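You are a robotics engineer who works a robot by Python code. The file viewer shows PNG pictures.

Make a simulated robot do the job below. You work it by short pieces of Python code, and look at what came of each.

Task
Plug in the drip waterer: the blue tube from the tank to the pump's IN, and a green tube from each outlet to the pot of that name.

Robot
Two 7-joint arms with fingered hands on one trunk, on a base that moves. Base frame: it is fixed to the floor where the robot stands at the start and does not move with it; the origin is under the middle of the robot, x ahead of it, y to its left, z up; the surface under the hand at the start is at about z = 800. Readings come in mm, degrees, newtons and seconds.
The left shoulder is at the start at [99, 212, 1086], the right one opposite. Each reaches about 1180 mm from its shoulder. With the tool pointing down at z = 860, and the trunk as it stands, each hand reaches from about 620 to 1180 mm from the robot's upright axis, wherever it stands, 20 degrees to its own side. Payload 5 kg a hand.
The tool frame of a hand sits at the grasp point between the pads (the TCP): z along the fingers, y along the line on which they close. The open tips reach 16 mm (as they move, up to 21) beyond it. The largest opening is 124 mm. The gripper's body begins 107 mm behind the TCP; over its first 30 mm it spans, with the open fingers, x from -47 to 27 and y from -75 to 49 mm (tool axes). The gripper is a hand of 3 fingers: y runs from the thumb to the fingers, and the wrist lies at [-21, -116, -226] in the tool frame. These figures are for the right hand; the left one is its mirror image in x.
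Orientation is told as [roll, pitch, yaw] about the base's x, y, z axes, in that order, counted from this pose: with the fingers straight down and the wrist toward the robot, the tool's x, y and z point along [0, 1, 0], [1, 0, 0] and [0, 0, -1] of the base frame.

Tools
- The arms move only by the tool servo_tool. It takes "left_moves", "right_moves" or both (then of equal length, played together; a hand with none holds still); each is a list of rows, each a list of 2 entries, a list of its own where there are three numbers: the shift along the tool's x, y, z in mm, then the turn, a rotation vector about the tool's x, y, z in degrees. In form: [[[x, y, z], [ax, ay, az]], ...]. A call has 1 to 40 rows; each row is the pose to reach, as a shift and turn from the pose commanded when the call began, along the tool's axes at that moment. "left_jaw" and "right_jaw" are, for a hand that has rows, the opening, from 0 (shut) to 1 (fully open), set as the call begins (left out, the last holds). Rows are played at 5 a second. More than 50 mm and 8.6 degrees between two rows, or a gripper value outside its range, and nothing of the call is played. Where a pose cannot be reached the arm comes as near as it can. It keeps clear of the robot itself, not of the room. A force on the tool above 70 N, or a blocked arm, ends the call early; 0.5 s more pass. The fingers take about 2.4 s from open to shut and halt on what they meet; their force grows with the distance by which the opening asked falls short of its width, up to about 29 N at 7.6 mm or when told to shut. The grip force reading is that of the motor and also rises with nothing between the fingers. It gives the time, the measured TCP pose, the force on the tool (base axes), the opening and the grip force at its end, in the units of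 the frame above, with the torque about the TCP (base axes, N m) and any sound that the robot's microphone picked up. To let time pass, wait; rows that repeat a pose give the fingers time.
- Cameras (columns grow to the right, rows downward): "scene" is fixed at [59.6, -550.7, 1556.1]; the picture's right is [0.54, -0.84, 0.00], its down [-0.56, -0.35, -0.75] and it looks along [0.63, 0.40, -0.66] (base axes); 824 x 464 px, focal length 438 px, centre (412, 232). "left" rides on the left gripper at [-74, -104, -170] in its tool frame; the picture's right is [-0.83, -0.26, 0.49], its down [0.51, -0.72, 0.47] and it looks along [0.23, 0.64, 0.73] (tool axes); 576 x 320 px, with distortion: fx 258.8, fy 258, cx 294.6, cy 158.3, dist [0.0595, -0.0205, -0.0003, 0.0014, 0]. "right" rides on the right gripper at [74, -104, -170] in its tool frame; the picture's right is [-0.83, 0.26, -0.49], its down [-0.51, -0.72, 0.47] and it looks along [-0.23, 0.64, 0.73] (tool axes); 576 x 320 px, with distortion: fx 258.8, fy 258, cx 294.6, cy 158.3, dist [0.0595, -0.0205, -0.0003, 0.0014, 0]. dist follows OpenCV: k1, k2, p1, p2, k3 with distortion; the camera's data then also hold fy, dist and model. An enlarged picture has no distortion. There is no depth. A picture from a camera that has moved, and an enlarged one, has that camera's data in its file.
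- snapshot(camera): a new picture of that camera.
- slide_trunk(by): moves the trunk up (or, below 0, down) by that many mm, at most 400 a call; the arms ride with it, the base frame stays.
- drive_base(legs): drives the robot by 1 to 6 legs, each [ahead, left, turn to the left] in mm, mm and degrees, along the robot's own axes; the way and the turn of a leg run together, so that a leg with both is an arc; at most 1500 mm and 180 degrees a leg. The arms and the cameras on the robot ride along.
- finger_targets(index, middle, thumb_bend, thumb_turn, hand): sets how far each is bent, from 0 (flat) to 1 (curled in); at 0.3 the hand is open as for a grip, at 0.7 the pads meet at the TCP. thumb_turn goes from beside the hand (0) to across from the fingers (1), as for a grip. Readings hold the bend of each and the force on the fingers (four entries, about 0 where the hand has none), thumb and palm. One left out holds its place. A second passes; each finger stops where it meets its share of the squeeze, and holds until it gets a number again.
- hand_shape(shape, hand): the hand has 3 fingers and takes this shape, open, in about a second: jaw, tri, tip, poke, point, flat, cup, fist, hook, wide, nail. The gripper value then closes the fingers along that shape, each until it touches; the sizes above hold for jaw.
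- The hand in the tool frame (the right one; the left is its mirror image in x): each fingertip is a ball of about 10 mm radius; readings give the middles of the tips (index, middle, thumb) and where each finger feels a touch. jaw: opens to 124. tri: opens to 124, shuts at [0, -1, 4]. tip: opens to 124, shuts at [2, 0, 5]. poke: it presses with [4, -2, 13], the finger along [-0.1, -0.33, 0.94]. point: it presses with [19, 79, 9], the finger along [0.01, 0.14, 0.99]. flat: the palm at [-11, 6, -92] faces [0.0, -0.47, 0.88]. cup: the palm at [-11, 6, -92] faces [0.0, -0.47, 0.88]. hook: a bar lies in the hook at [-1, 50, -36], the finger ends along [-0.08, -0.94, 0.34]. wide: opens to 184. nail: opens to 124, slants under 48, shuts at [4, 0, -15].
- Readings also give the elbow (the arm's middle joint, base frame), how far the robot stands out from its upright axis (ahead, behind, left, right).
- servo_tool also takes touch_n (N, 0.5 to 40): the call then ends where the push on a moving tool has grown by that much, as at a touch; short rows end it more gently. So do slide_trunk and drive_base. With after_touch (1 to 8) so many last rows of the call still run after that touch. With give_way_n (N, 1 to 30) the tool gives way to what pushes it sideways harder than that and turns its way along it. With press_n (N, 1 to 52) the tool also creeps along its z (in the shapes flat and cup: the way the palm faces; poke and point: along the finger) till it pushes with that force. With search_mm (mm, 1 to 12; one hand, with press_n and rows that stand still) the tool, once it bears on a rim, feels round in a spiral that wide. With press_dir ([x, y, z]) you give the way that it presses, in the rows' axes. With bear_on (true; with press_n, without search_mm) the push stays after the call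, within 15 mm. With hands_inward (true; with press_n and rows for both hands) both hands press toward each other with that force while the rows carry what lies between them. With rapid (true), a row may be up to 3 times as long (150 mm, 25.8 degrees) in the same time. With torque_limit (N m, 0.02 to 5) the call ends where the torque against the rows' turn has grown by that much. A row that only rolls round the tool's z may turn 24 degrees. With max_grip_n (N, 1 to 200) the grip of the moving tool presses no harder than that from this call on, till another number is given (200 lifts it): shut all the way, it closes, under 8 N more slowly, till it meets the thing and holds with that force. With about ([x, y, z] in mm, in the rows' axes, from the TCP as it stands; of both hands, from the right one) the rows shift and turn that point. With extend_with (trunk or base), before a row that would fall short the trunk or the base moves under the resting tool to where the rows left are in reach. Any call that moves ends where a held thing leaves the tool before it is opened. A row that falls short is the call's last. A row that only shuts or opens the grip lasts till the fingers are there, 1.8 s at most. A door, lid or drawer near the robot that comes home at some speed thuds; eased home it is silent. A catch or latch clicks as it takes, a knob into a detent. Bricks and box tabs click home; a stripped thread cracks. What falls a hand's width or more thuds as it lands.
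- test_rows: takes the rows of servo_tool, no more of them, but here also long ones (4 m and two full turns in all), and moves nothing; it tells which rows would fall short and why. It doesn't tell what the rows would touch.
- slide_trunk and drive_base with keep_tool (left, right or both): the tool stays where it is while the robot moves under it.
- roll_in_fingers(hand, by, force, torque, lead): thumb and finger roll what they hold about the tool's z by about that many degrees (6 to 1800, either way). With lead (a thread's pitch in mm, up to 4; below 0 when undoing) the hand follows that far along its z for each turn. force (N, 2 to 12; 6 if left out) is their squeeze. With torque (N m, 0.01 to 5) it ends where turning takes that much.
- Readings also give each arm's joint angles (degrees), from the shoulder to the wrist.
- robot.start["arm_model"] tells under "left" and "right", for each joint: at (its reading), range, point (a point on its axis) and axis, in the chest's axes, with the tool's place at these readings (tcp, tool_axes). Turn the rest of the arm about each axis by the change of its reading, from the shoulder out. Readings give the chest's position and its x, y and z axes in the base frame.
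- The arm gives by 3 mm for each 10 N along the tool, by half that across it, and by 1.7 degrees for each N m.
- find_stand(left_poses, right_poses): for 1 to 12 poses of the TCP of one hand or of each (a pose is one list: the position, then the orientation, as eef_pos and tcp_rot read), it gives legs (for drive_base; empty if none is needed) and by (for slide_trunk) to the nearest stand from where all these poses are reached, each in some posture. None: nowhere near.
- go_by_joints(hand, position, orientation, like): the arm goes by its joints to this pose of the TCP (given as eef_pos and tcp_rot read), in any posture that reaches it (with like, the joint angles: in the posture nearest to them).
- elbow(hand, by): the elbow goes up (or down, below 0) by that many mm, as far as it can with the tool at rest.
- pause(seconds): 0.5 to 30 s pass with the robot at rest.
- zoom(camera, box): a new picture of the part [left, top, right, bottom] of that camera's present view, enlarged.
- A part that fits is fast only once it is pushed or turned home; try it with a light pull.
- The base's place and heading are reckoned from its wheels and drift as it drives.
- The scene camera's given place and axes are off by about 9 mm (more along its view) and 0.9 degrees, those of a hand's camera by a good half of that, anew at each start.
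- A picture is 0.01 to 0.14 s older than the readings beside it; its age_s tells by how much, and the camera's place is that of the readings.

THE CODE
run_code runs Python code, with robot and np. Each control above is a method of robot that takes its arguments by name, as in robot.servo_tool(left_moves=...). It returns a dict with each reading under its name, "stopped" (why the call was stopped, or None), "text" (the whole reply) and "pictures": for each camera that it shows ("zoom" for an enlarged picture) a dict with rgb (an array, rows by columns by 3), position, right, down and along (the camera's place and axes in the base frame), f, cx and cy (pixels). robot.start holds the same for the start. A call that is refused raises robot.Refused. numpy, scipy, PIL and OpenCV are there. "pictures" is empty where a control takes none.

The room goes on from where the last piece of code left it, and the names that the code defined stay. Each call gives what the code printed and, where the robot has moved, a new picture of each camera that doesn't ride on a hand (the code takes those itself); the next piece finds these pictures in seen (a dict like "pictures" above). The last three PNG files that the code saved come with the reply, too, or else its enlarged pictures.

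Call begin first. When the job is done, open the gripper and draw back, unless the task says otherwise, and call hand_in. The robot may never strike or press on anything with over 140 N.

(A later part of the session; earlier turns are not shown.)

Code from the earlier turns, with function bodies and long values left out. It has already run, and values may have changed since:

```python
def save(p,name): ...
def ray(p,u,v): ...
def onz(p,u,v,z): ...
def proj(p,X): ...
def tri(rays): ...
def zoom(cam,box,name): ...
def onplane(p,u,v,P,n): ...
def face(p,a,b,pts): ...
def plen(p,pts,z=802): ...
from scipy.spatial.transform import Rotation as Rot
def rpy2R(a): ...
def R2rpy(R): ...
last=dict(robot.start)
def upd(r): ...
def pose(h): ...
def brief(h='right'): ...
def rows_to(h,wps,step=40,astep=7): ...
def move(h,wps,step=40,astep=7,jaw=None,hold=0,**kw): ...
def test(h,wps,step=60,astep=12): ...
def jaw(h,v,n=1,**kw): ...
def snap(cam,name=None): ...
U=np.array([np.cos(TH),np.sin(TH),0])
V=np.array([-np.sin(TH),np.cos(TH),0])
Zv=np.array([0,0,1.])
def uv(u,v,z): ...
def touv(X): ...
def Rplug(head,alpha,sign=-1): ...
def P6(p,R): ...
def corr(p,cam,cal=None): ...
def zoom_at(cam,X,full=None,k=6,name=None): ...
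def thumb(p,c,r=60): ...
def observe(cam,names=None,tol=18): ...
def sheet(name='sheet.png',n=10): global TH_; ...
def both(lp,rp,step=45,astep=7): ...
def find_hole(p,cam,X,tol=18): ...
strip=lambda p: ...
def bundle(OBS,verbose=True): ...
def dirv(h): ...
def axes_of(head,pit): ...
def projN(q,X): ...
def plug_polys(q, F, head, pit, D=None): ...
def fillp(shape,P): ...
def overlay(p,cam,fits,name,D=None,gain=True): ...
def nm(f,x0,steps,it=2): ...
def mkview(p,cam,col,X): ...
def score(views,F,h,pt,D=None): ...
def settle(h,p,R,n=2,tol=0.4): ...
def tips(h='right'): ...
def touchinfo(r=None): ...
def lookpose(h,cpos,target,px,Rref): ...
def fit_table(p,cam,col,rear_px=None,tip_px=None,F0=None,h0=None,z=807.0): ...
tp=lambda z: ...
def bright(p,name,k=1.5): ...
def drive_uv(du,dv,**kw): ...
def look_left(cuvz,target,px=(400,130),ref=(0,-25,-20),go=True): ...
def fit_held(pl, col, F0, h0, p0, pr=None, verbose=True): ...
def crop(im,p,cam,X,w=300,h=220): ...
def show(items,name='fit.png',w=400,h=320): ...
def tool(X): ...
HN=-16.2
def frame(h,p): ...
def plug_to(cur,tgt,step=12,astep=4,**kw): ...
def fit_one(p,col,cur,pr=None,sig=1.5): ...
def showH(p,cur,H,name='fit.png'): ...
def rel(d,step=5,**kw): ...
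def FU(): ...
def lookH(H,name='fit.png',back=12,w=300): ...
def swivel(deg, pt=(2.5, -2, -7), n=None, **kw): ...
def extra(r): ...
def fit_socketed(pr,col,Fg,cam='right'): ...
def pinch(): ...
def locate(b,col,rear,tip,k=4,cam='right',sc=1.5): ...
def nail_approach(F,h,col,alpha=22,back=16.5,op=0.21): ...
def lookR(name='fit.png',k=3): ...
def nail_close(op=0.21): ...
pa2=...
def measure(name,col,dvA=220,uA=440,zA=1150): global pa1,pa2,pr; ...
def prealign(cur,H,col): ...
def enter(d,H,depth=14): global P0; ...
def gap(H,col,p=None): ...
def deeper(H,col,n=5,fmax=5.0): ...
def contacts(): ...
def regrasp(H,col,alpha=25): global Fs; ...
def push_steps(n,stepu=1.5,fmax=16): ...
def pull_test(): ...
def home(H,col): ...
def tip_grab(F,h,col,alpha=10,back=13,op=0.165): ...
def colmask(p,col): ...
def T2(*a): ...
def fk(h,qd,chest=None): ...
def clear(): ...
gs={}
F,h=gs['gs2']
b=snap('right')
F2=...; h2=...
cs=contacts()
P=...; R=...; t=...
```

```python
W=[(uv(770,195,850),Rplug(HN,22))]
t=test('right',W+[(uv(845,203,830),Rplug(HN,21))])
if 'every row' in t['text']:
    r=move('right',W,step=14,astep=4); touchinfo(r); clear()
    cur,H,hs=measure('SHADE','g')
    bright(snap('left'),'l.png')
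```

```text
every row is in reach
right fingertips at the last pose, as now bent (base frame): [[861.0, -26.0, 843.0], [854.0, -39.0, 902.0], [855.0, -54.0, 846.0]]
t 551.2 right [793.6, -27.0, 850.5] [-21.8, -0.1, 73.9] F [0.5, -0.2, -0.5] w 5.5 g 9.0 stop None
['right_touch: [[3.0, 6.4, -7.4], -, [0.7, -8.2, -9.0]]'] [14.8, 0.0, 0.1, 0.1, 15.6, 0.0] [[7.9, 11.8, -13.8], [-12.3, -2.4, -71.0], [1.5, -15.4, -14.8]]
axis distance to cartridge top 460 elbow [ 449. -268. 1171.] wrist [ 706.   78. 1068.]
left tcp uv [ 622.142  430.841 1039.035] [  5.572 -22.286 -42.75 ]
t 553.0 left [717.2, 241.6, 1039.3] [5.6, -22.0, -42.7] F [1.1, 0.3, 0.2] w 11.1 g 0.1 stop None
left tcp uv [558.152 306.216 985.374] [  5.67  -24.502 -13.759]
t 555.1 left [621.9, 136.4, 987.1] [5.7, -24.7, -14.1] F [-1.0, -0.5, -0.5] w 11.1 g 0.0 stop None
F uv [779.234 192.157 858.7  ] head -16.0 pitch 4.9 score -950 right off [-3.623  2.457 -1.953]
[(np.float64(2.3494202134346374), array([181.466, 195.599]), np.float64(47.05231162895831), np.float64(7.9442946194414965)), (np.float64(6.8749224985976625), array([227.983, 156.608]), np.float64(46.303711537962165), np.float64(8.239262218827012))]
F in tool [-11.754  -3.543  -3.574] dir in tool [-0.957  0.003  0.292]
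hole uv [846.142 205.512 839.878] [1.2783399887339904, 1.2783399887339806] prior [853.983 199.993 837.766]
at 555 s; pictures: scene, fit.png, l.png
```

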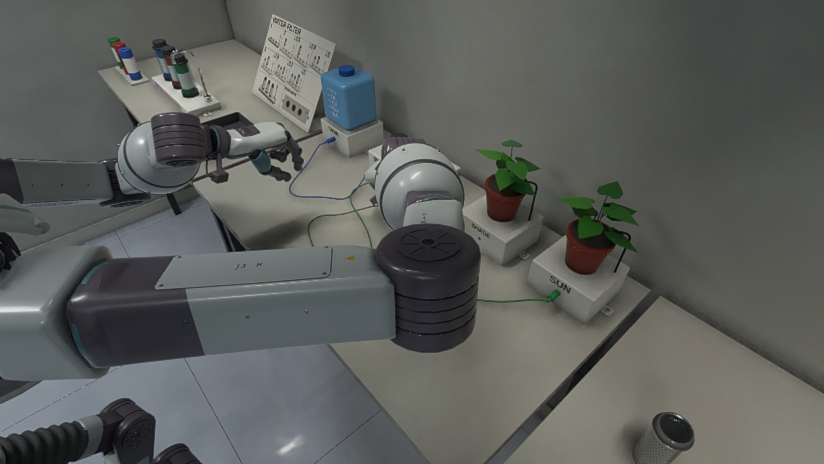

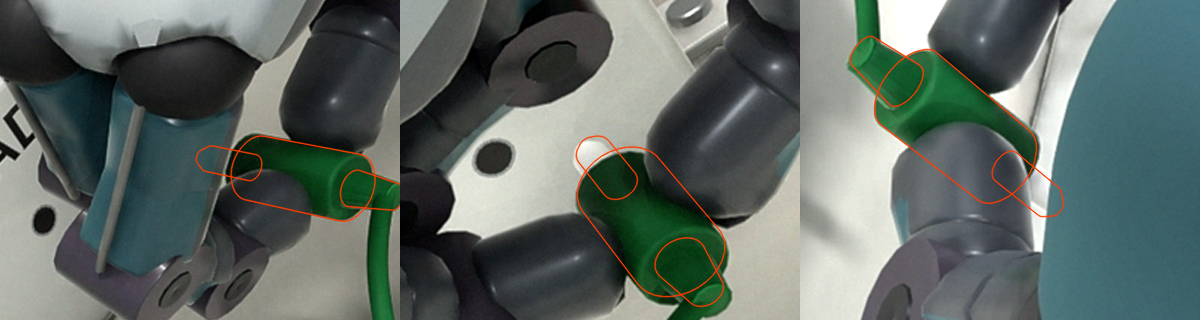

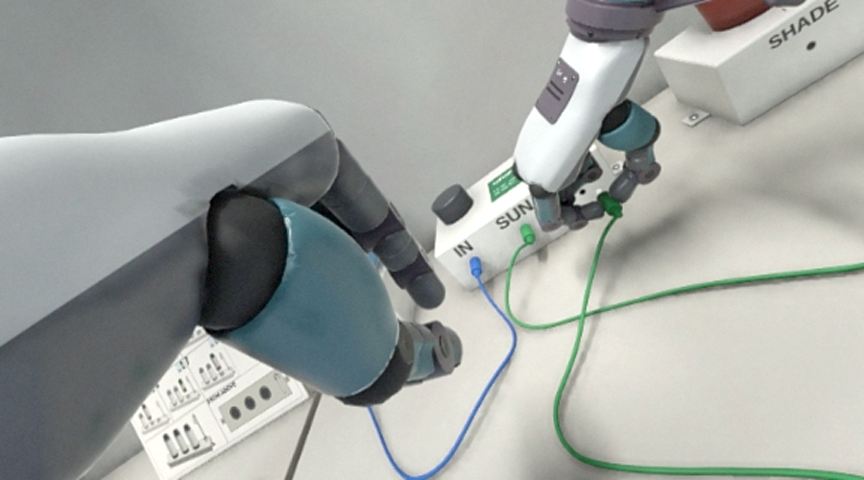

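```python
r=jaw('right',0.0,2,max_grip_n=14); touchinfo()
# take the plug onto the same ray of the standing camera as the hole
cA=fit_one(pa2,'g',cur)
c2,H,d=prealign((cA[0],cur[1],cur[2]-1),H,'g')
```

```text
t 555.9 right [794.3, -26.9, 850.6] [-21.9, -0.1, 73.8] F [0.0, 0.3, -0.4] w 6.1 g 6.6 stop None
['right_touch: [[1.5, 4.6, -7.8], -, [2.0, -9.1, -9.9]]'] [6.6, 0.0, 0.0, 0.0, 6.8, 0.0] [[6.1, 12.0, -14.2], [-12.3, -2.4, -71.0], [3.2, -17.1, -16.8]]
F uv [778.865 192.719 858.022] shift [-0.369  0.562 -0.678] head -15.2 pitch 7.2 score -393
t 557.4 right [838.1, -26.3, 833.3] [-18.3, -0.2, 73.6] F [-0.3, -0.7, -0.7] w 6.2 g 6.2 stop None
['right_touch: [[2.8, 4.7, -8.1], -, [2.8, -8.1, -9.8]]'] [6.6, 0.0, 0.0, 0.1, 6.8, 0.0] [[6.1, 12.0, -14.2], [-12.3, -2.4, -71.0], [3.2, -17.1, -16.8]]
F uv [821.423 205.557 838.748] shift [-0.126 -0.359 -0.073] head -15.8 pitch 4.8 score -376
to go [24.126  0.359  0.073]
at 557 s; pictures: scene, fit.png
```

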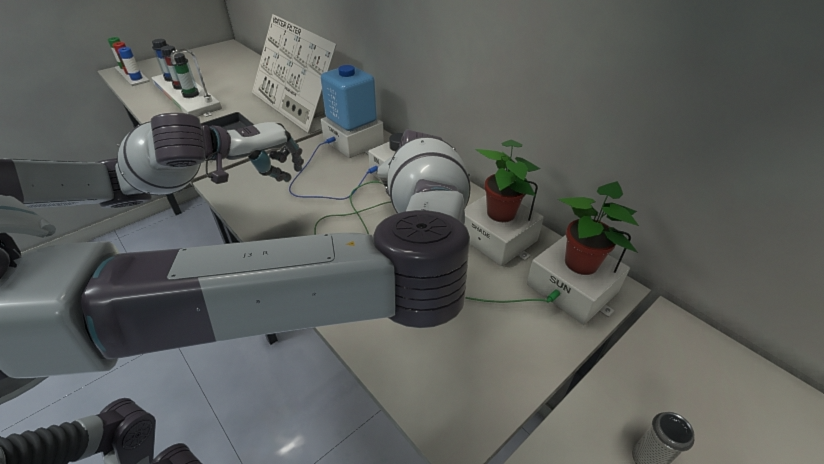

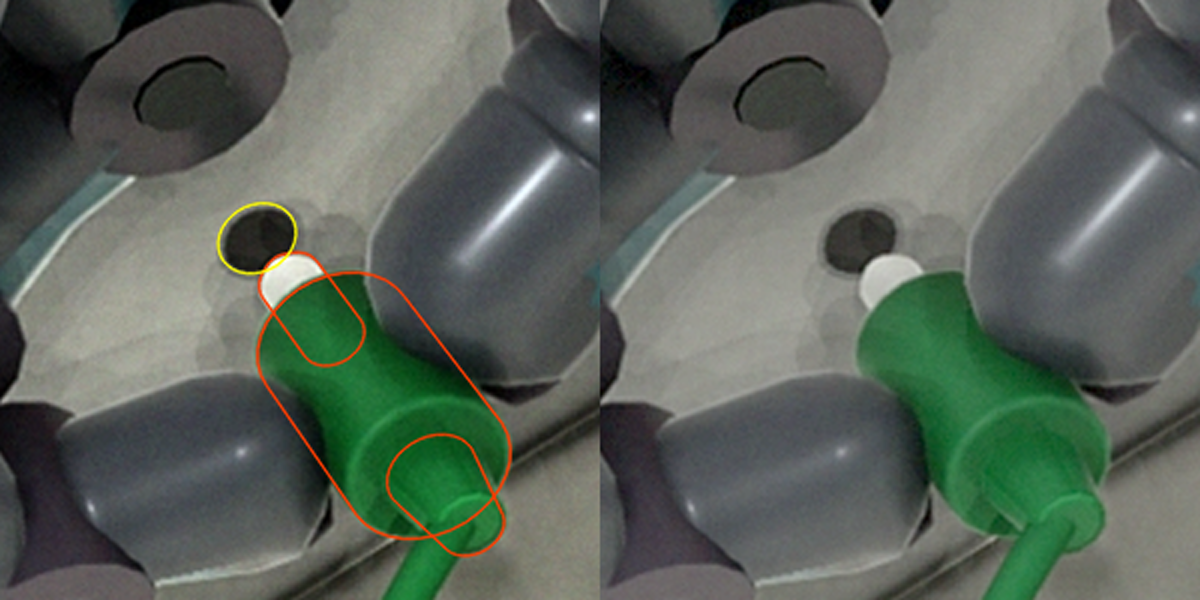

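```python
H=H-Zv*0.45
pa4=enter(np.array([24,0.2,-2.6]),H); g=gap(H,'g')
if g<12.3:
    deeper(H,'g'); pa4=lookH(H)
```

```text
t 558.2 right [843.0, -26.9, 831.2] [-18.4, -0.2, 73.7] F [-0.6, -1.2, 0.3] w 6.2 g 6.1 stop None
t 561.3 right [853.5, -30.2, 831.2] [-18.3, -0.2, 73.6] F [-0.7, -0.5, 0.2] w 6.1 g 12.5 stop stopped in row 13 (right hand): the force on the tool changed by as much as was asked; the commanded pose now lies on the row's line, as far along as the tool got
['right_touch: [[2.0, 4.9, -7.8], -, [-0.6, -8.8, -7.9]]'] [11.1, 0.1, 0.0, 0.0, 12.4, 0.0] [[6.1, 12.0, -14.2], [-12.3, -2.4, -71.0], [3.2, -17.1, -16.8]]
t 561.9 right [853.2, -29.9, 831.0] [-18.3, -0.2, 73.6] F [-0.2, 0.1, -0.3] w 6.2 g 6.6 stop None
moved [15.505  0.756 -2.3  ] [-0.045 -0.919  0.04 ]
['right_touch: [[2.1, 5.4, -8.0], -, [1.2, -8.5, -9.2]]'] [6.5, 0.0, 0.0, 0.0, 7.4, 0.1] [[6.1, 12.0, -14.2], [-12.3, -2.4, -71.0], [3.2, -17.1, -16.8]]
gap [-10.7   0.2   0.7   4. ] -384
cmd 1.3 moved [ 0.5  0.1 -0.1] F [-3.6 -0.4 -0.5] w 6.2 g 13.8 ['right_touch: [[2.4, 4.7, -8.4], -, [0.1, -9.4, -7.8]]'] []
gap [-10.5   0.2  -0.2   4.7] -383
cmd 1.3 moved [ 1.3 -0.  -0.3] F [-3.7 -0.  -1. ] w 6.0 g 13.8 ['right_touch: [[2.2, 4.3, -8.7], [-25.9, 30.1, -34.3], [1.0, -8.9, -7.8]]'] []
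gap [-9.6 -0.   0.6  4.8] -378
cmd 1.3 moved [ 0.6 -0.1  0.1] F [-4.9  0.4 -0.7] w 6.0 g 13.7 ['right_touch: [[1.8, 5.7, -7.2], [-25.6, 29.3, -34.0], [0.7, -9.4, -8.4]]'] []
gap [-8.8 -0.2  0.6  4.5] -377
at 565 s; pictures: scene, fit.png
```

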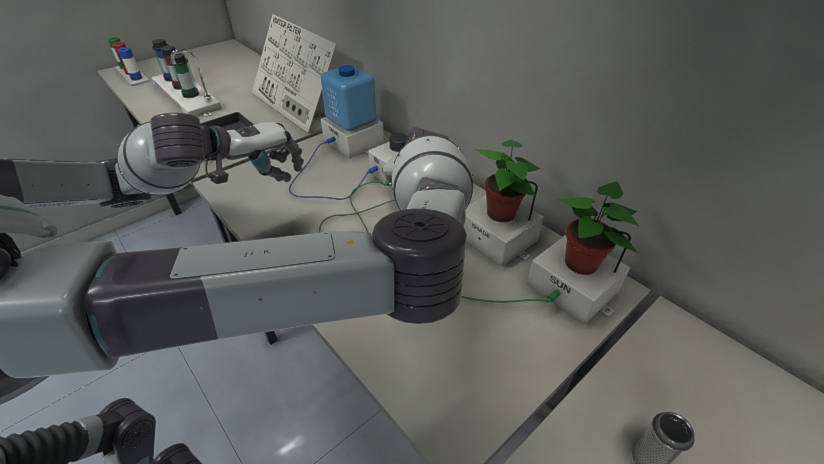

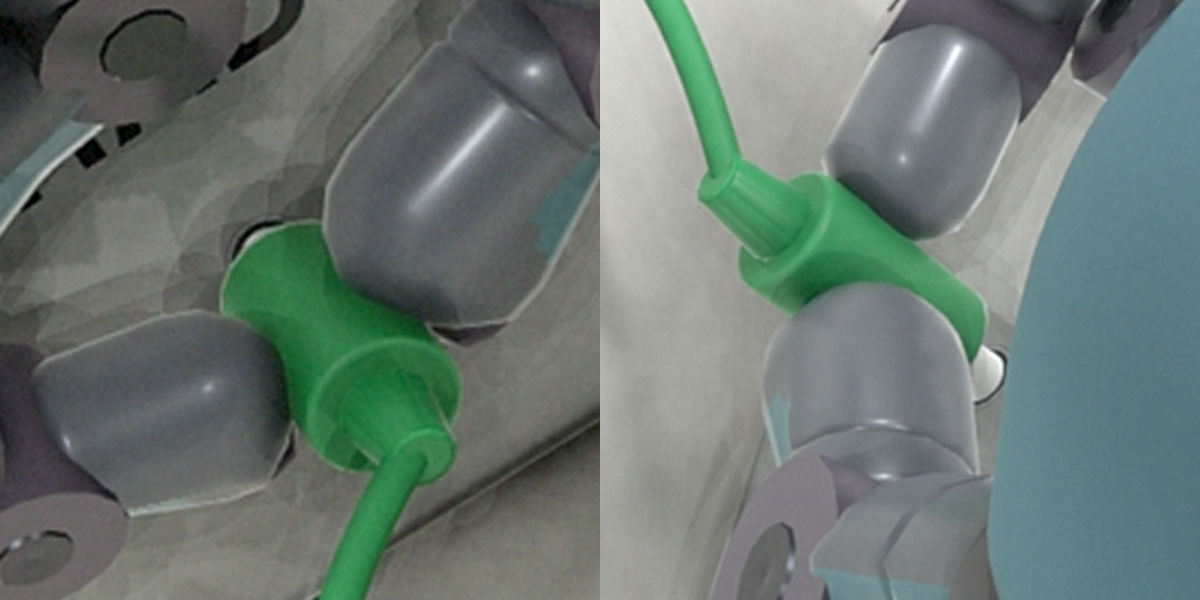

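```python
r=jaw('right',0.0,3,max_grip_n=8)
r=swivel(6); touchinfo(); print(FU())
r=jaw('right',0.0,3,max_grip_n=12)
deeper(H,'g',n=4,fmax=5)
pa4=lookH(H)
```

```text
t 566.0 right [854.8, -31.2, 831.0] [-18.4, -0.1, 73.7] F [-4.9, 0.9, -1.0] w 6.1 g 9.0 stop None
t 567.3 right [856.1, -31.4, 832.1] [-24.1, -0.2, 73.9] F [-3.9, -0.8, -1.0] w 6.6 g 8.2 stop None
['right_touch: [[1.8, 5.0, -7.9], -, [-0.9, -9.6, -8.3]]'] [7.7, 0.0, 0.0, 0.1, 8.4, 0.0] [[6.1, 12.0, -14.2], [-12.1, -2.8, -70.9], [2.8, -16.4, -16.0]]
[-2.732 -0.669 -1.44 ]
t 568.1 right [856.5, -31.9, 832.5] [-24.1, -0.3, 73.9] F [-2.2, -2.0, -0.7] w 5.9 g 12.2 stop None
cmd 1.3 moved [-0.6 -0.3 -0.6] F [-3.9 -1.5 -0.5] w 5.8 g 12.0 ['right_touch: [[3.5, 4.4, -8.2], -, [0.9, -8.8, -6.7]]'] []
gap [-8.4 -0.4  1.3  5.1] -376
cmd 1.3 moved [0.9 1.2 2.1] F [-7.1 -1.6  1.2] w 5.9 g 12.1 ['right_touch: [[2.6, 5.1, -8.4], -, [0.9, -9.3, -8.3]]'] []
gap [-7.7 -0.3  1.   5.3] -377
at 570 s; pictures: scene, fit.png
```

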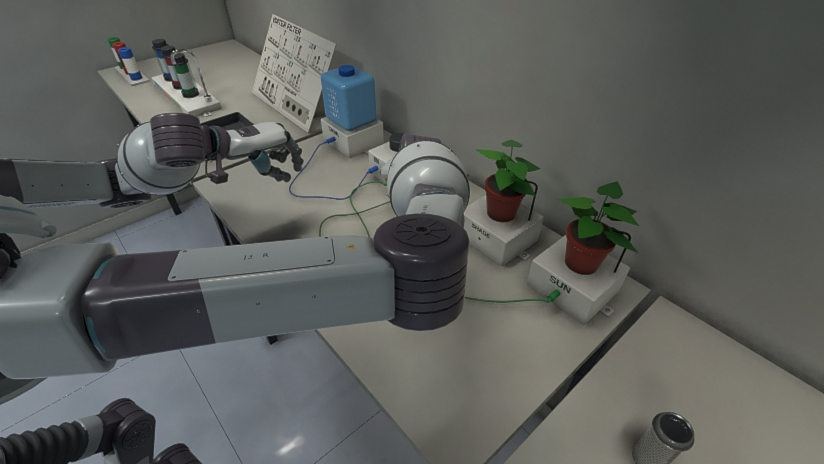

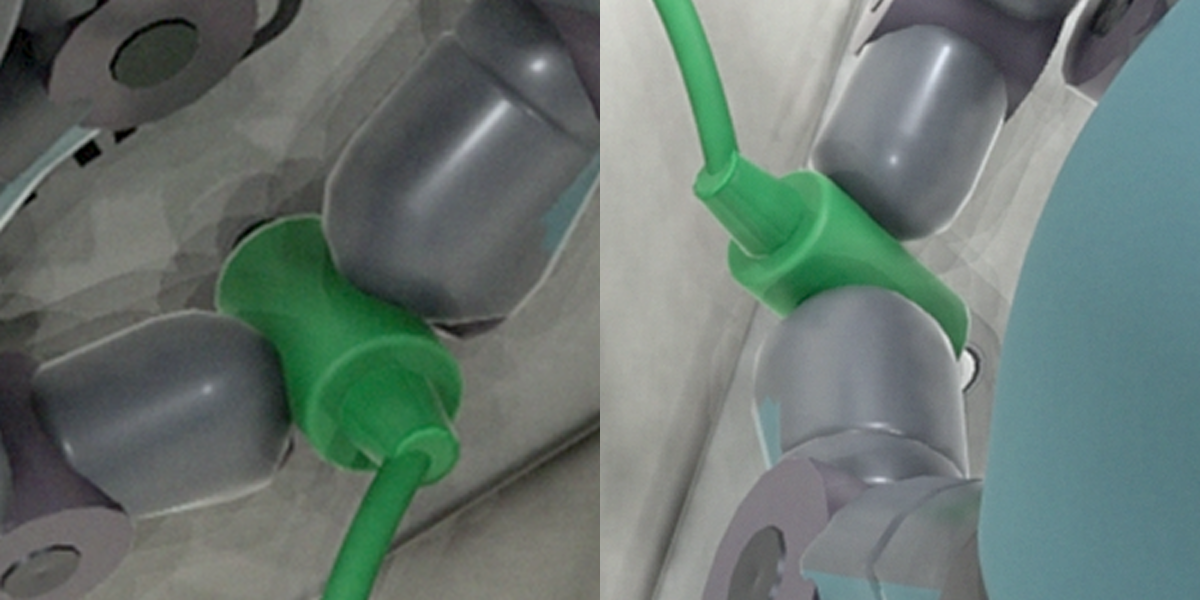

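```python
pa4=regrasp(H,'g',alpha=26)
```

```text
t 571.0 right [856.9, -31.1, 834.2] [-24.1, -0.3, 73.9] F [-5.1, 0.5, -0.4] w 5.9 g 12.1 stop None
['right_touch: [[2.7, 5.5, -8.2], -, [1.0, -9.0, -7.0]]'] [11.0, 0.0, 0.0, 0.1, 12.5, 0.0] [[6.9, 11.7, -14.3], [-12.1, -2.8, -70.9], [3.7, -17.3, -15.7]]
axis pt [826.763 207.412 839.573]
t 574.0 right [856.6, -31.1, 834.3] [-24.1, -0.3, 73.9] F [0.8, -0.2, 0.0] w 22.9 g 0.1 stop None
[]
gap [-7.  -0.3  1.   4.7] -419
F uv [832.839 205.298 839.573] [-9.924 -2.114  1.666  1.79 ] -379.78186396753273
t 575.3 right [840.9, -27.6, 873.1] [-24.2, -0.3, 73.9] F [0.5, 0.7, -0.4] w 22.9 g 0.0 stop None
t 579.0 right [841.1, -27.6, 872.9] [-24.1, -0.3, 73.9] F [0.4, 0.4, 0.2] w 28.6 g 0.1 stop None
t 579.9 right [833.8, -26.6, 856.6] [-25.9, 0.4, 73.8] F [-0.6, 1.2, -0.9] w 28.6 g 0.1 stop None
t 581.5 right [841.8, -29.8, 843.9] [-26.2, -0.1, 73.8] F [-1.6, 0.6, -0.8] w 28.6 g 0.0 stop None
[] [0.0, 0.1, 0.0, 0.1, 0.0, 0.0] [[2.2, 22.9, 4.6], [-11.7, -5.4, -55.8], [0.1, -23.9, 3.1]]
[[816.746 229.147 838.841]
 [802.551 200.742 899.123]
 [817.968 182.343 841.033]]
t 584.3 right [841.6, -29.6, 843.9] [-26.2, 0.0, 73.8] F [0.6, 1.5, 0.5] w 10.8 g 5.9 stop None
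['right_touch: [[1.5, 6.2, 5.7], -, [0.4, -7.9, 3.6]]'] [5.3, 0.0, 0.0, 0.1, 4.7, 0.1] [[3.6, 12.8, 5.1], [-12.6, -2.4, -71.4], [0.5, -17.3, 2.9]]
[-0.003  0.405  0.22 ]
gap [-7.1 -0.8  2.2  4.9] -418
at 584 s; pictures: scene, fit.png
```

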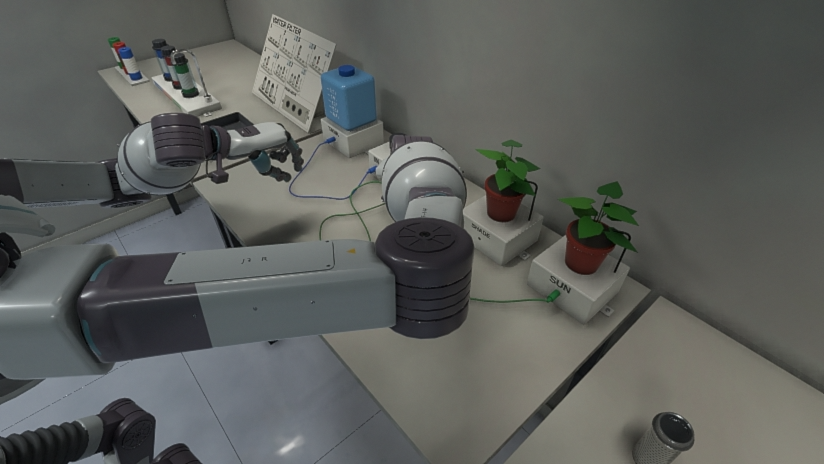

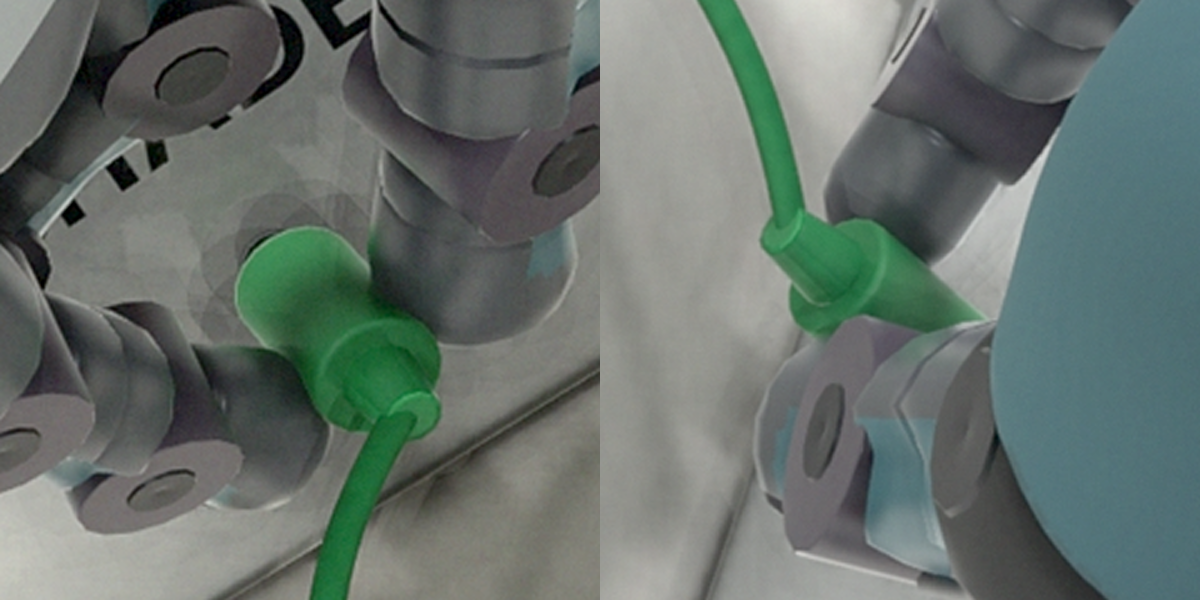

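```python
ok,pa4=home(H,'g'); print(ok)
```

```text
t 585.6 right [841.8, -30.2, 844.0] [-26.3, 0.0, 73.8] F [0.3, -1.9, -0.1] w 8.4 g 29.2 stop None
['right_touch: [[3.0, 6.0, 4.4], -, [0.8, -7.9, 4.3]]'] [25.9, 0.0, 0.0, 0.0, 27.0, 0.0] [[3.8, 11.7, 5.8], [-12.6, -2.4, -71.4], [0.2, -15.6, 3.3]]
[0.465 0.083 0.31 ]
cmd 1.5 moved [0.5 0.2 0.4] F [-2.3 -1.1  0.5] w 8.4 g 28.7 ['right_touch: [[2.2, 5.8, 5.2], -, [1.0, -8.5, 3.9]]'] []
cmd 3.0 moved [ 2.3 -0.5  0.5] F [-5.5 -0.2  1.4] w 8.4 g 28.9 ['right_touch: [[3.1, 6.0, 5.1], -, [1.5, -7.4, 3.9]]'] []
cmd 4.5 moved [1.7 0.8 0.5] F [-7.5 -0.2  1.1] w 8.8 g 29.2 ['right_touch: [[3.2, 7.5, 5.0], -, [1.8, -7.8, 3.9]]'] []
cmd 6.0 moved [4.3 0.3 1.1] F [-7.6 -0.2  0.5] w 8.7 g 28.4 ['right_touch: [[4.3, 6.7, 5.0], -, [2.3, -7.0, 3.8]]'] []
cmd 7.5 moved [4.6 0.3 1.1] F [-9.9  0.6  1. ] w 8.7 g 29.1 ['right_touch: [[3.2, 7.3, 4.6], -, [3.2, -7.3, 2.8]]'] []
cmd 9.0 moved [ 4.3  1.  -0.1] F [-12.1   0.5   1.7] w 8.7 g 29.2 ['right_touch: [[4.0, 6.7, 5.2], -, [3.2, -8.1, 2.9]]'] []
cmd 10.5 moved [5.2 1.  0.1] F [-12.8   0.5   1.7] w 8.7 g 29.6 ['right_touch: [[3.9, 6.3, 4.5], -, [2.5, -8.5, 3.9]]'] []
cmd 12.0 moved [6.9 2.3 0.1] F [-11.8   0.9   1.6] w 8.7 g 28.9 ['right_touch: [[4.8, 6.2, 5.0], -, [2.6, -7.3, 4.1]]'] []
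cmd 13.5 moved [10.1  1.9  0.4] F [-11.3  -0.    1.3] w 8.7 g 28.8 ['right_touch: [[3.1, 6.7, 4.7], -, [3.1, -7.6, 4.6]]'] ['heard: snap']
cmd 15.0 moved [10.6  1.9  1.6] F [-15.   -0.3   0.5] w 8.7 g 28.8 ['right_touch: [[4.1, 6.7, 4.7], -, [2.9, -7.5, 4.2]]'] []
gap [ 5.3 -0.3 -0.4  4.3] -383
pull moved [-0.3 -0.3  0. ] F [-9.7  1.3  0.8]
pull moved [-2.4 -1.  -0.9] F [-4.7  1.8  1.4]
pull moved [-3.3 -1.9 -1.6] F [0.7 1.7 0. ]
pull moved [-3.5 -2.2 -1.7] F [1.2 2.4 0.1]
pull moved [-3.8 -2.1 -1.8] F [2.8 1.6 0.3]
pull moved [-3.8 -2.1 -1.8] F [3.5 1.7 0.3]
t 604.2 right [848.8, -32.5, 843.9] [-26.1, -0.4, 73.5] F [0.7, 2.2, -0.3] w 8.2 g 29.2 stop None
[-0.592  2.359 -0.29 ]
t 606.6 right [850.4, -32.3, 844.8] [-26.1, -0.4, 73.5] F [-0.1, -0.2, 0.5] w 28.6 g 0.0 stop None
[]
gap [ 1.3 -0.9  1.4  3.1] -398
True
at 607 s; pictures: scene, fit.png
```

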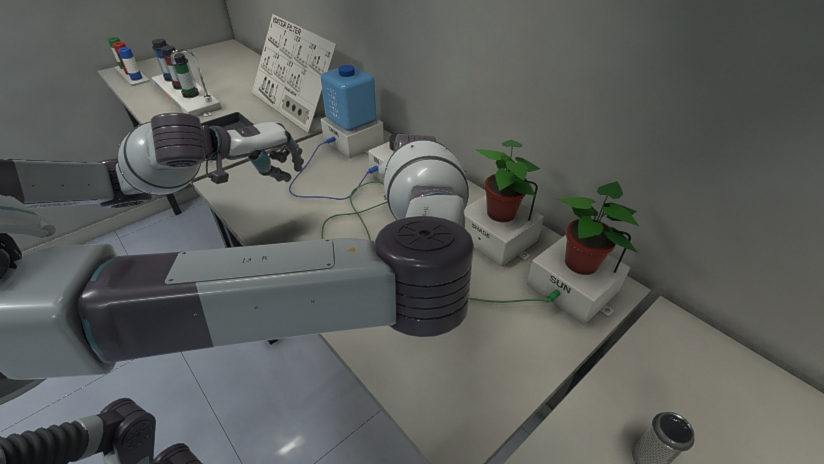

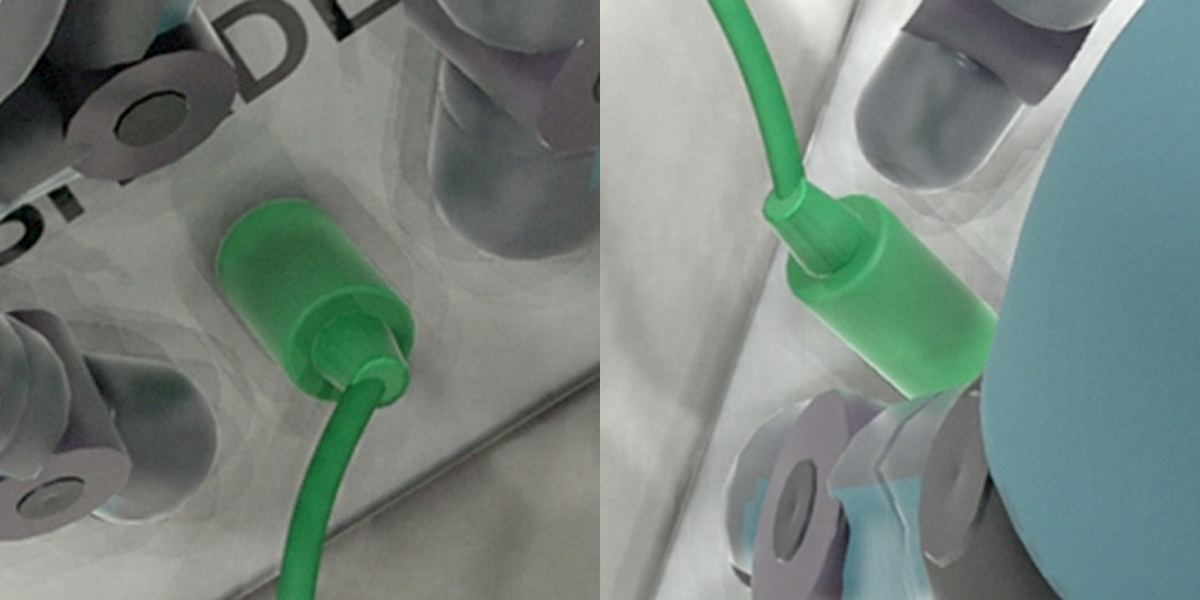

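```python
P,R=pose('right')
move('right',[(P-R[:,2]*20+Zv*20,None),(P-R[:,2]*50+Zv*20-U*30,None),(uv(720,150,970),Rplug(-40,25))],step=15,astep=5)
look_left((300,520,1200),uv(680,150,850),px=(420,130),ref=(0,-23,-48))
r=drive_uv(-80,0)
t=test('right',[(uv(600,90,960),Rplug(-100,20)),(uv(520,80,890),Rplug(-103,20)),(uv(520,140,800),Rplug(-103,23))])
if 'every row' in t['text']:
    move('right',[(uv(600,90,960),Rplug(-100,20)),(uv(520,80,890),Rplug(-103,20))],step=30,astep=6)
b=snap('right'); bright(b,'r.png'); bright(snap('left'),'l.png');
```

```text
t 609.9 right [734.1, -56.3, 970.4] [-25.2, 0.0, 49.9] F [0.4, -0.4, 1.8] w 28.5 g 0.0 stop None
left tcp uv [ 478.878  502.67  1084.635] [  0.808 -23.025 -47.209]
t 612.4 left [600.1, 347.6, 1085.0] [0.7, -22.8, -47.1] F [-0.6, -0.4, -0.2] w 11.1 g 0.0 stop None
base [-162.827  191.267] -0.2 None
every row is in reach
right fingertips at the last pose, as now bent (base frame): [[562.0, -16.0, 794.0], [535.0, 2.0, 858.0], [511.0, -5.0, 796.0]]
t 617.8 right [519.8, -67.3, 890.0] [-20.1, 0.0, -13.2] F [0.6, 0.1, 0.6] w 28.5 g 0.0 stop None
at 618 s; pictures: scene, r.png, l.png
```

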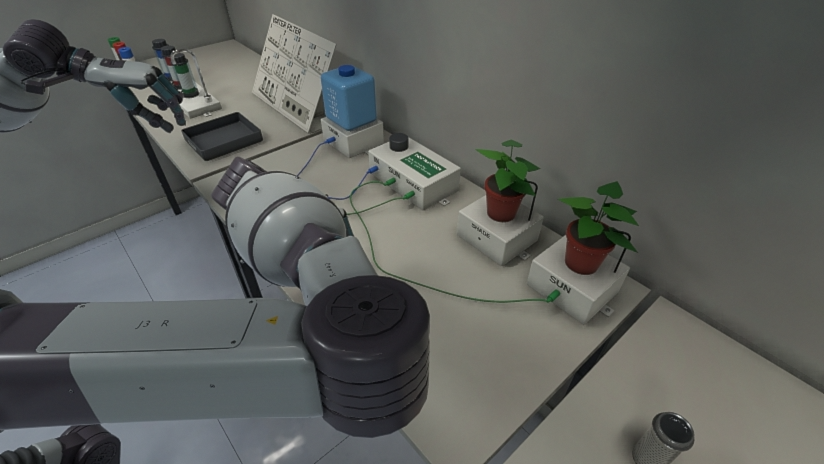

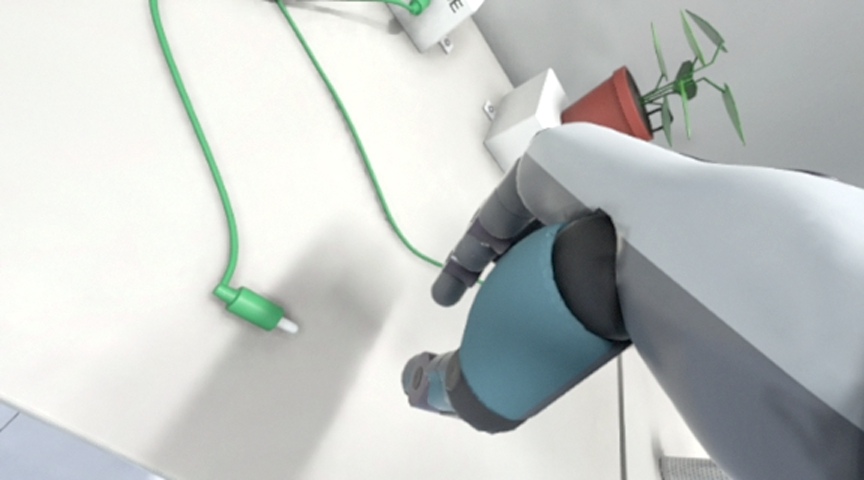

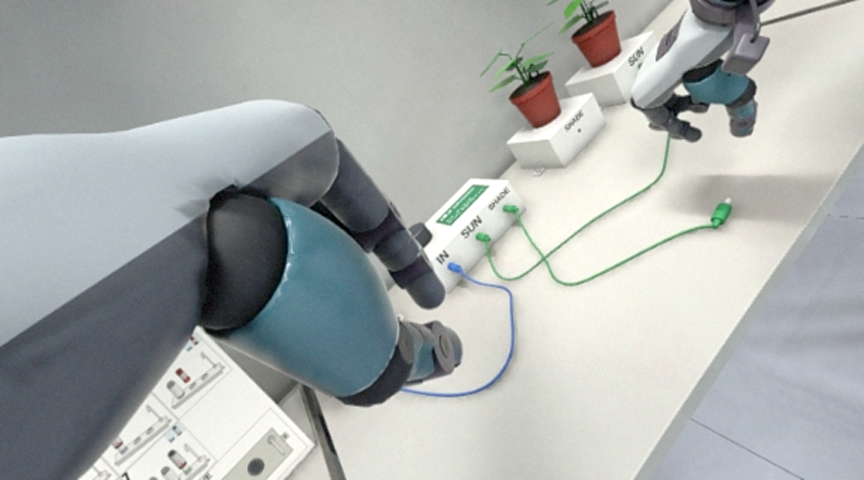

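```python
F1,h1,p1=locate(b,'g',(218,291),(297,329))
F1,h1=nail_approach(F1,h1,'g',alpha=24,back=18.5)
```

```text
F uv [503.441 130.822 807.   ] head -97.6 score -557
t 621.6 right [519.7, -67.3, 889.9] [-20.1, 0.1, -13.2] F [0.3, 0.5, 1.1] w 25.9 g 0.0 stop None
t 622.9 right [519.2, -26.0, 831.3] [-23.7, -0.1, -7.6] F [-0.5, -0.3, 0.4] w 26.4 g 0.0 stop None
F uv [501.571 129.464 807.   ] head -98.2 score -499
t 624.3 right [517.4, -8.7, 807.0] [-24.1, 0.3, -8.2] F [0.2, -0.1, 0.1] w 26.4 g 0.1 stop None
t 626.3 right [519.6, -7.6, 799.3] [-23.9, 0.1, -8.1] F [0.3, -0.3, 0.5] w 26.3 g 0.0 stop stopped in row 8 (right hand): the force on the tool changed by as much as was asked; the commanded pose now lies on the row's line, as far along as the tool got
['right_touch: [[10.4, 17.8, -5.2], -, -]'] [0.6, 0.0, 0.0, 0.1, 0.1, 0.0] [[5.5, 23.7, -15.1], [-13.1, -3.9, -57.1], [3.5, -23.9, -16.3]]
[[523.002 152.043 810.836]
 [495.755 148.176 856.818]
 [476.069 144.007 812.826]]
at 626 s; pictures: scene, fit.png
```

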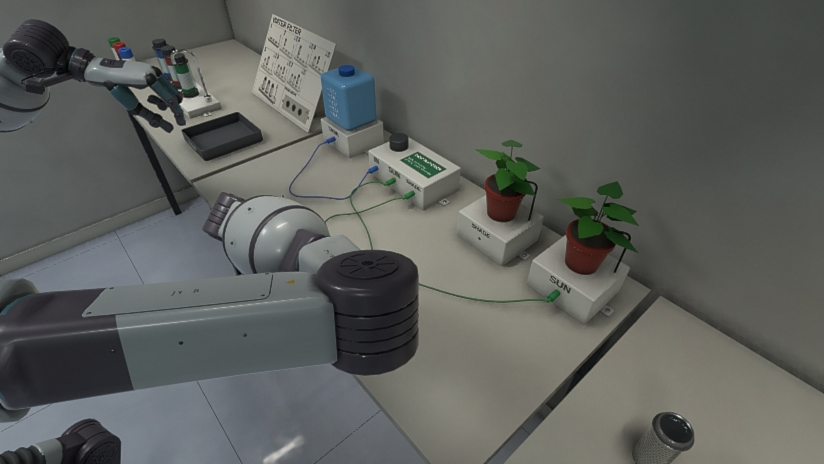

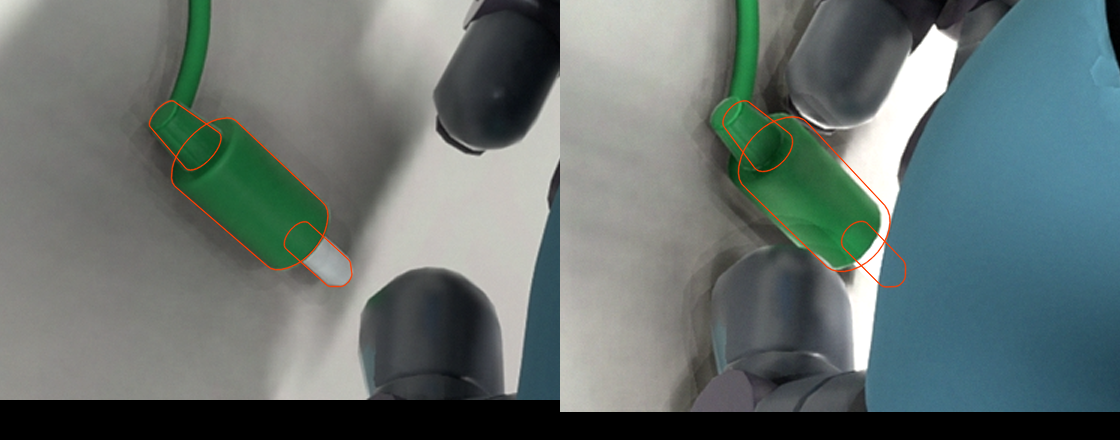

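```python
nail_close()
cs=contacts(); print(cs)
if last['right_width']>4 and len(cs)>=2:
    P,R=pose('right')
    W=[(P+Zv*35,None),(uv(590,20,880),Rplug(-75,24)),(uv(680,-45,870),Rplug(-40,24))]
    t=test('right',W)
    if 'every row' in t['text']:
        r=move('right',W,step=14,astep=4,max_grip_n=17); touchinfo(r); clear()
        r=drive_uv(80,-120,keep_tool='right'); touchinfo(r); brief(); clear()
        bright(snap('left'),'l.png'); bright(snap('right'),'r.png')
```

```text
t 627.3 right [519.8, -7.3, 799.6] [-23.9, 0.0, -8.1] F [-0.9, -0.6, 3.2] w 25.7 g 0.0 stop None
['right_touch: [[8.9, 16.8, -4.1], -, -]'] [3.1, 0.1, 0.0, 0.1, 0.0, 0.0] [[4.0, 23.3, -15.0], [-13.1, -3.9, -57.1], [3.5, -23.9, -16.3]]
t 630.1 right [519.5, -7.6, 799.3] [-23.9, 0.1, -8.2] F [0.7, -0.6, 2.6] w 9.3 g 5.0 stop None
['right_touch: [[7.2, 6.3, -9.5], -, [3.6, -9.4, -12.1]]'] [5.9, 0.0, 0.0, 0.1, 4.1, 0.1] [[5.7, 13.4, -15.8], [-12.7, -3.2, -68.7], [2.8, -17.3, -16.9]]
t 631.1 right [517.3, -9.0, 807.6] [-23.9, 0.2, -8.1] F [0.0, 0.9, -0.4] w 8.0 g 2.9 stop None
['right_touch: [[5.5, 5.7, -11.6], -, [3.4, -8.8, -13.0]]'] [2.3, 0.0, 0.1, 0.1, 2.4, 0.1] [[6.3, 11.9, -14.5], [-12.7, -4.2, -64.9], [3.0, -18.2, -16.1]]
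t 632.4 right [517.3, -9.0, 807.6] [-23.9, 0.2, -8.1] F [0.0, 0.1, -0.3] w 7.3 g 4.1 stop None
['right_touch: [[4.8, 4.9, -11.3], -, [3.7, -8.9, -13.1]]'] [4.3, 0.0, 0.1, 0.0, 4.4, 0.1] [[6.3, 11.9, -14.5], [-12.8, -3.6, -68.7], [3.0, -17.7, -16.5]]
t 633.7 right [517.3, -9.0, 807.6] [-23.9, 0.2, -8.1] F [-0.2, -0.1, 0.1] w 6.1 g 9.0 stop None
['right_touch: [[3.0, 5.1, -8.2], -, [0.7, -8.8, -8.7]]'] [8.4, 0.0, 0.1, 0.0, 8.5, 0.0] [[6.3, 11.9, -14.5], [-13.0, -2.9, -70.3], [3.0, -17.7, -16.5]]
[array([ 3. ,  5.1, -8.2]), array([ 0.7, -8.8, -8.7])]
every row is in reach
right fingertips at the last pose, as now bent (base frame): [[641.0, -216.0, 881.0], [627.0, -223.0, 940.0], [624.0, -239.0, 884.0]]
t 638.8 right [642.0, -231.7, 872.2] [-24.4, 0.2, 49.8] F [-0.1, -0.9, 0.5] w 5.7 g 7.1 stop None
['right_touch: [[1.8, 4.8, -7.5], -, [-0.9, -10.2, -8.2]]'] [14.6, 0.1, 0.0, 0.0, 14.7, 0.0] [[6.3, 11.9, -14.5], [-13.4, -3.0, -71.0], [3.0, -17.7, -16.5]]
axis distance to cartridge top 459 elbow [ 234. -395. 1183.] wrist [ 567. -119. 1085.]
base [-86.938  74.503] -0.2 None
['right_touch: [[2.2, 4.8, -8.1], -, [1.7, -10.0, -10.4]]'] [7.4, 0.1, 0.0, 0.0, 7.7, 0.0] [[6.3, 11.9, -14.5], [-13.4, -3.0, -71.0], [3.0, -17.7, -16.5]]
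t 642.6 right [641.8, -230.8, 871.0] [-24.4, 0.1, 50.3] F [0.3, -0.8, -1.3] w 6.0 g 7.5 stop None
axis distance to cartridge top 396 elbow [ 347. -490. 1185.] wrist [ 567. -119. 1086.]
at 643 s; pictures: scene, fit.png, l.png, r.png
```

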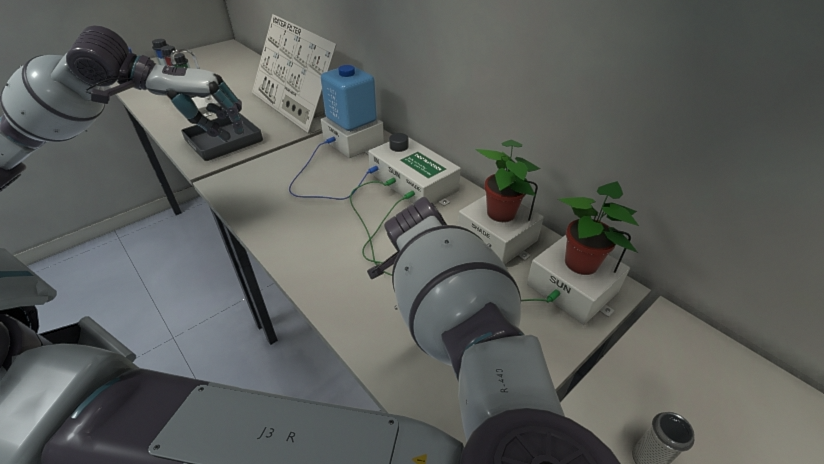

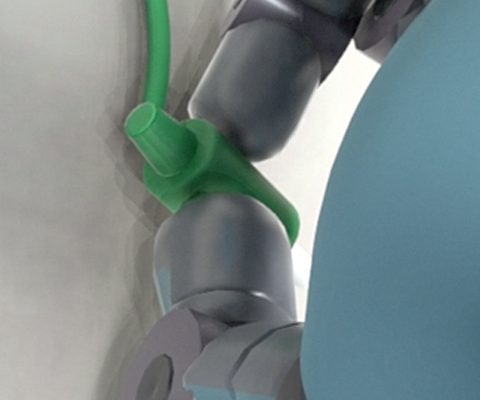

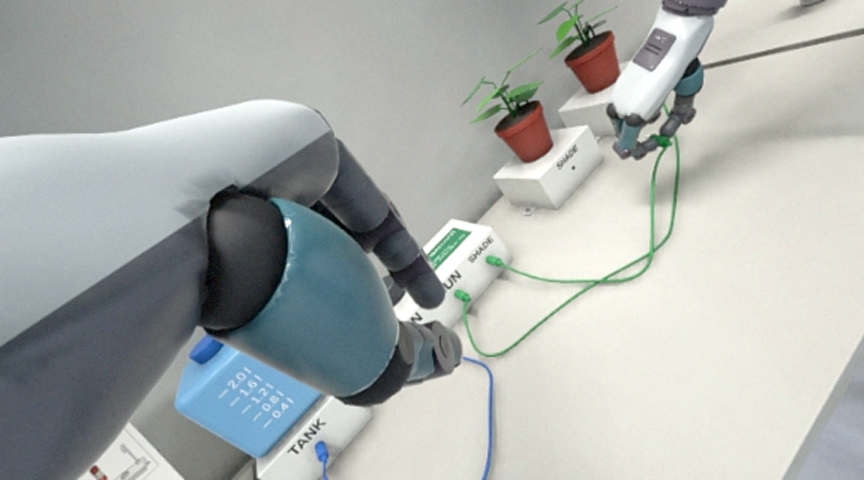

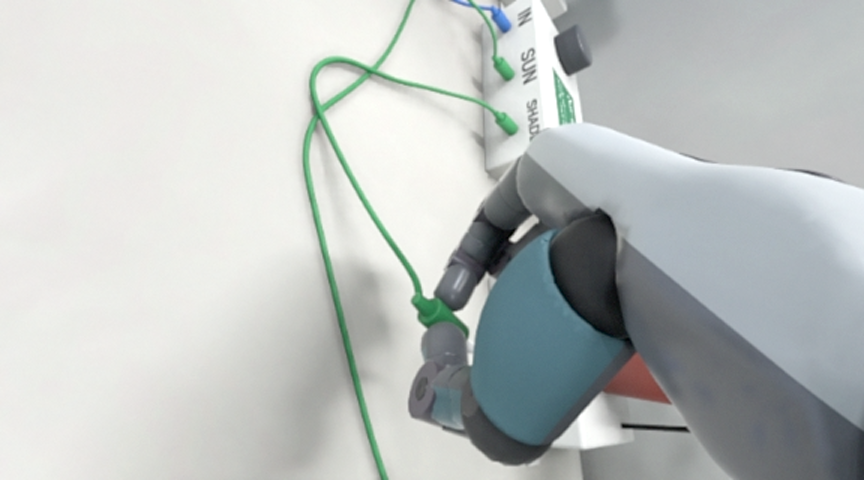

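```python
W=[(uv(768,-41,850),Rplug(HN,23))]
t=test('right',W+[(uv(840,-33,830),Rplug(HN,21))])
if 'every row' in t['text']:
    r=move('right',W,step=14,astep=4,max_grip_n=15); touchinfo(r); clear()
    cur,H,hs=measure('SHADEpot','g')
    bright(snap('left'),'l.png')
```

```text
every row is in reach
right fingertips at the last pose, as now bent (base frame): [[791.0, -251.0, 841.0], [784.0, -265.0, 901.0], [784.0, -280.0, 844.0]]
t 644.5 right [725.5, -252.9, 850.9] [-23.2, 0.1, 73.5] F [-0.7, 0.1, -0.3] w 5.5 g 6.2 stop None
['right_touch: [[0.4, 5.8, -6.5], -, [0.8, -9.9, -8.5]]'] [11.3, 0.0, 0.0, 0.1, 11.4, 0.2] [[6.3, 11.9, -14.5], [-13.4, -3.0, -71.0], [3.0, -17.7, -16.5]]
axis distance to cartridge top 352 elbow [ 391. -453. 1185.] wrist [ 698. -156. 1066.]
left tcp uv [ 622.142  191.674 1039.035] [  5.572 -22.286 -42.75 ]
t 646.5 left [649.4, 11.7, 1038.9] [5.7, -22.4, -42.7] F [-0.4, 0.0, 0.5] w 11.1 g 0.0 stop None
left tcp uv [557.316  68.398 985.387] [  5.92  -24.378 -13.519]
t 648.0 left [553.3, -90.1, 986.5] [5.5, -24.7, -13.5] F [0.2, -0.2, 0.2] w 11.1 g 0.1 stop None
F uv [773.998 -42.784 856.703] head -16.6 pitch -0.3 score -931 right off [-0.666 -0.339 -1.058]
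[(np.float64(1.8965661309975523), array([185.57 , 197.037]), np.float64(46.84091161967424), np.float64(7.699287548408158)), (np.float64(7.964394846073657), array([230.607, 152.052]), np.float64(44.01903464890984), np.float64(8.449599181396495))]
F in tool [-8.371 -2.05  -2.831] dir in tool [-0.917 -0.001  0.399]
hole uv [842.211 -31.721 840.688] [0.4197974500700795, 0.41979745007003705] prior [856.846 -39.174 832.72 ]
at 648 s; pictures: scene, fit.png, l.png
```

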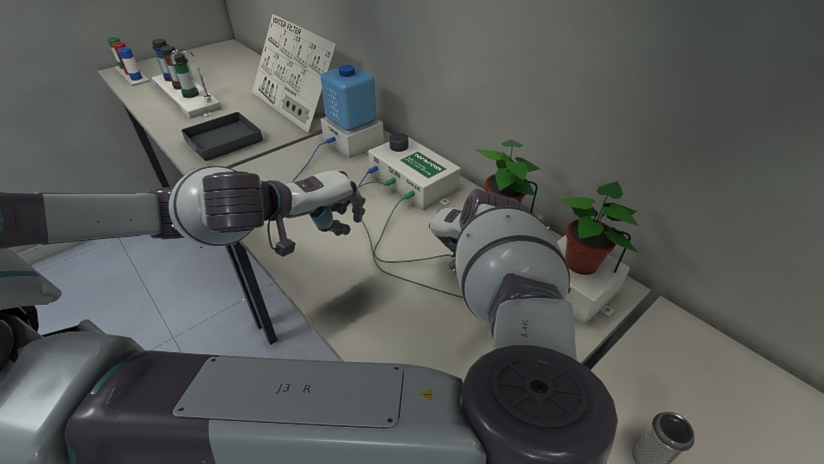

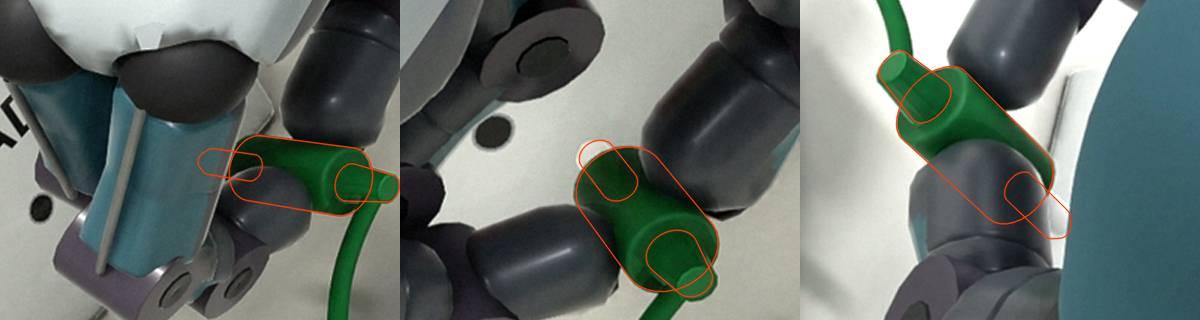

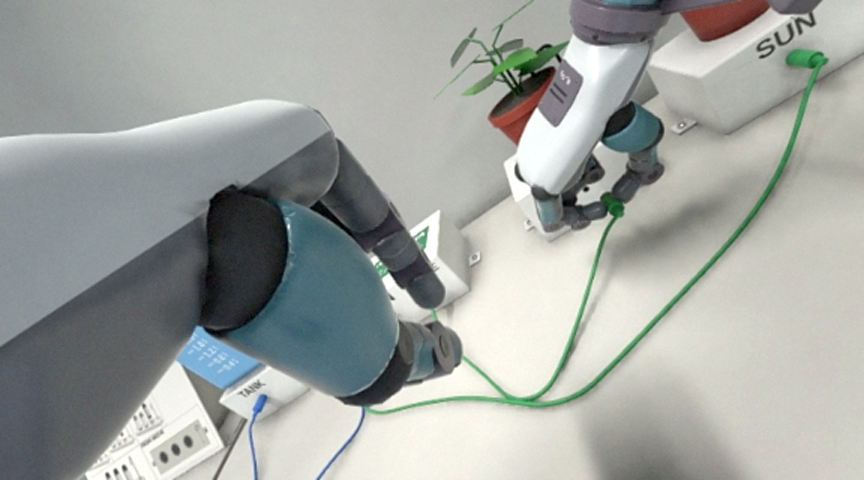

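```python
c2,H,d=prealign(cur,H,'g')
```

```text
t 649.7 right [771.1, -254.5, 832.1] [-23.2, 0.3, 74.1] F [0.2, 0.1, 0.4] w 5.5 g 6.9 stop None
['right_touch: [[2.7, 4.3, -8.0], -, [1.3, -10.2, -9.9]]'] [6.6, 0.0, 0.1, 0.0, 6.8, 0.1] [[6.3, 11.9, -14.5], [-13.4, -3.0, -71.0], [3.0, -17.7, -16.5]]
F uv [817.781 -33.209 839.978] shift [-0.237 -1.619 -0.361] head -15.2 pitch 2.3 score -360
hole now [-0.    -1.072  0.834]
to go [24.237  0.548  1.195]
at 650 s; pictures: scene, fit.png
```

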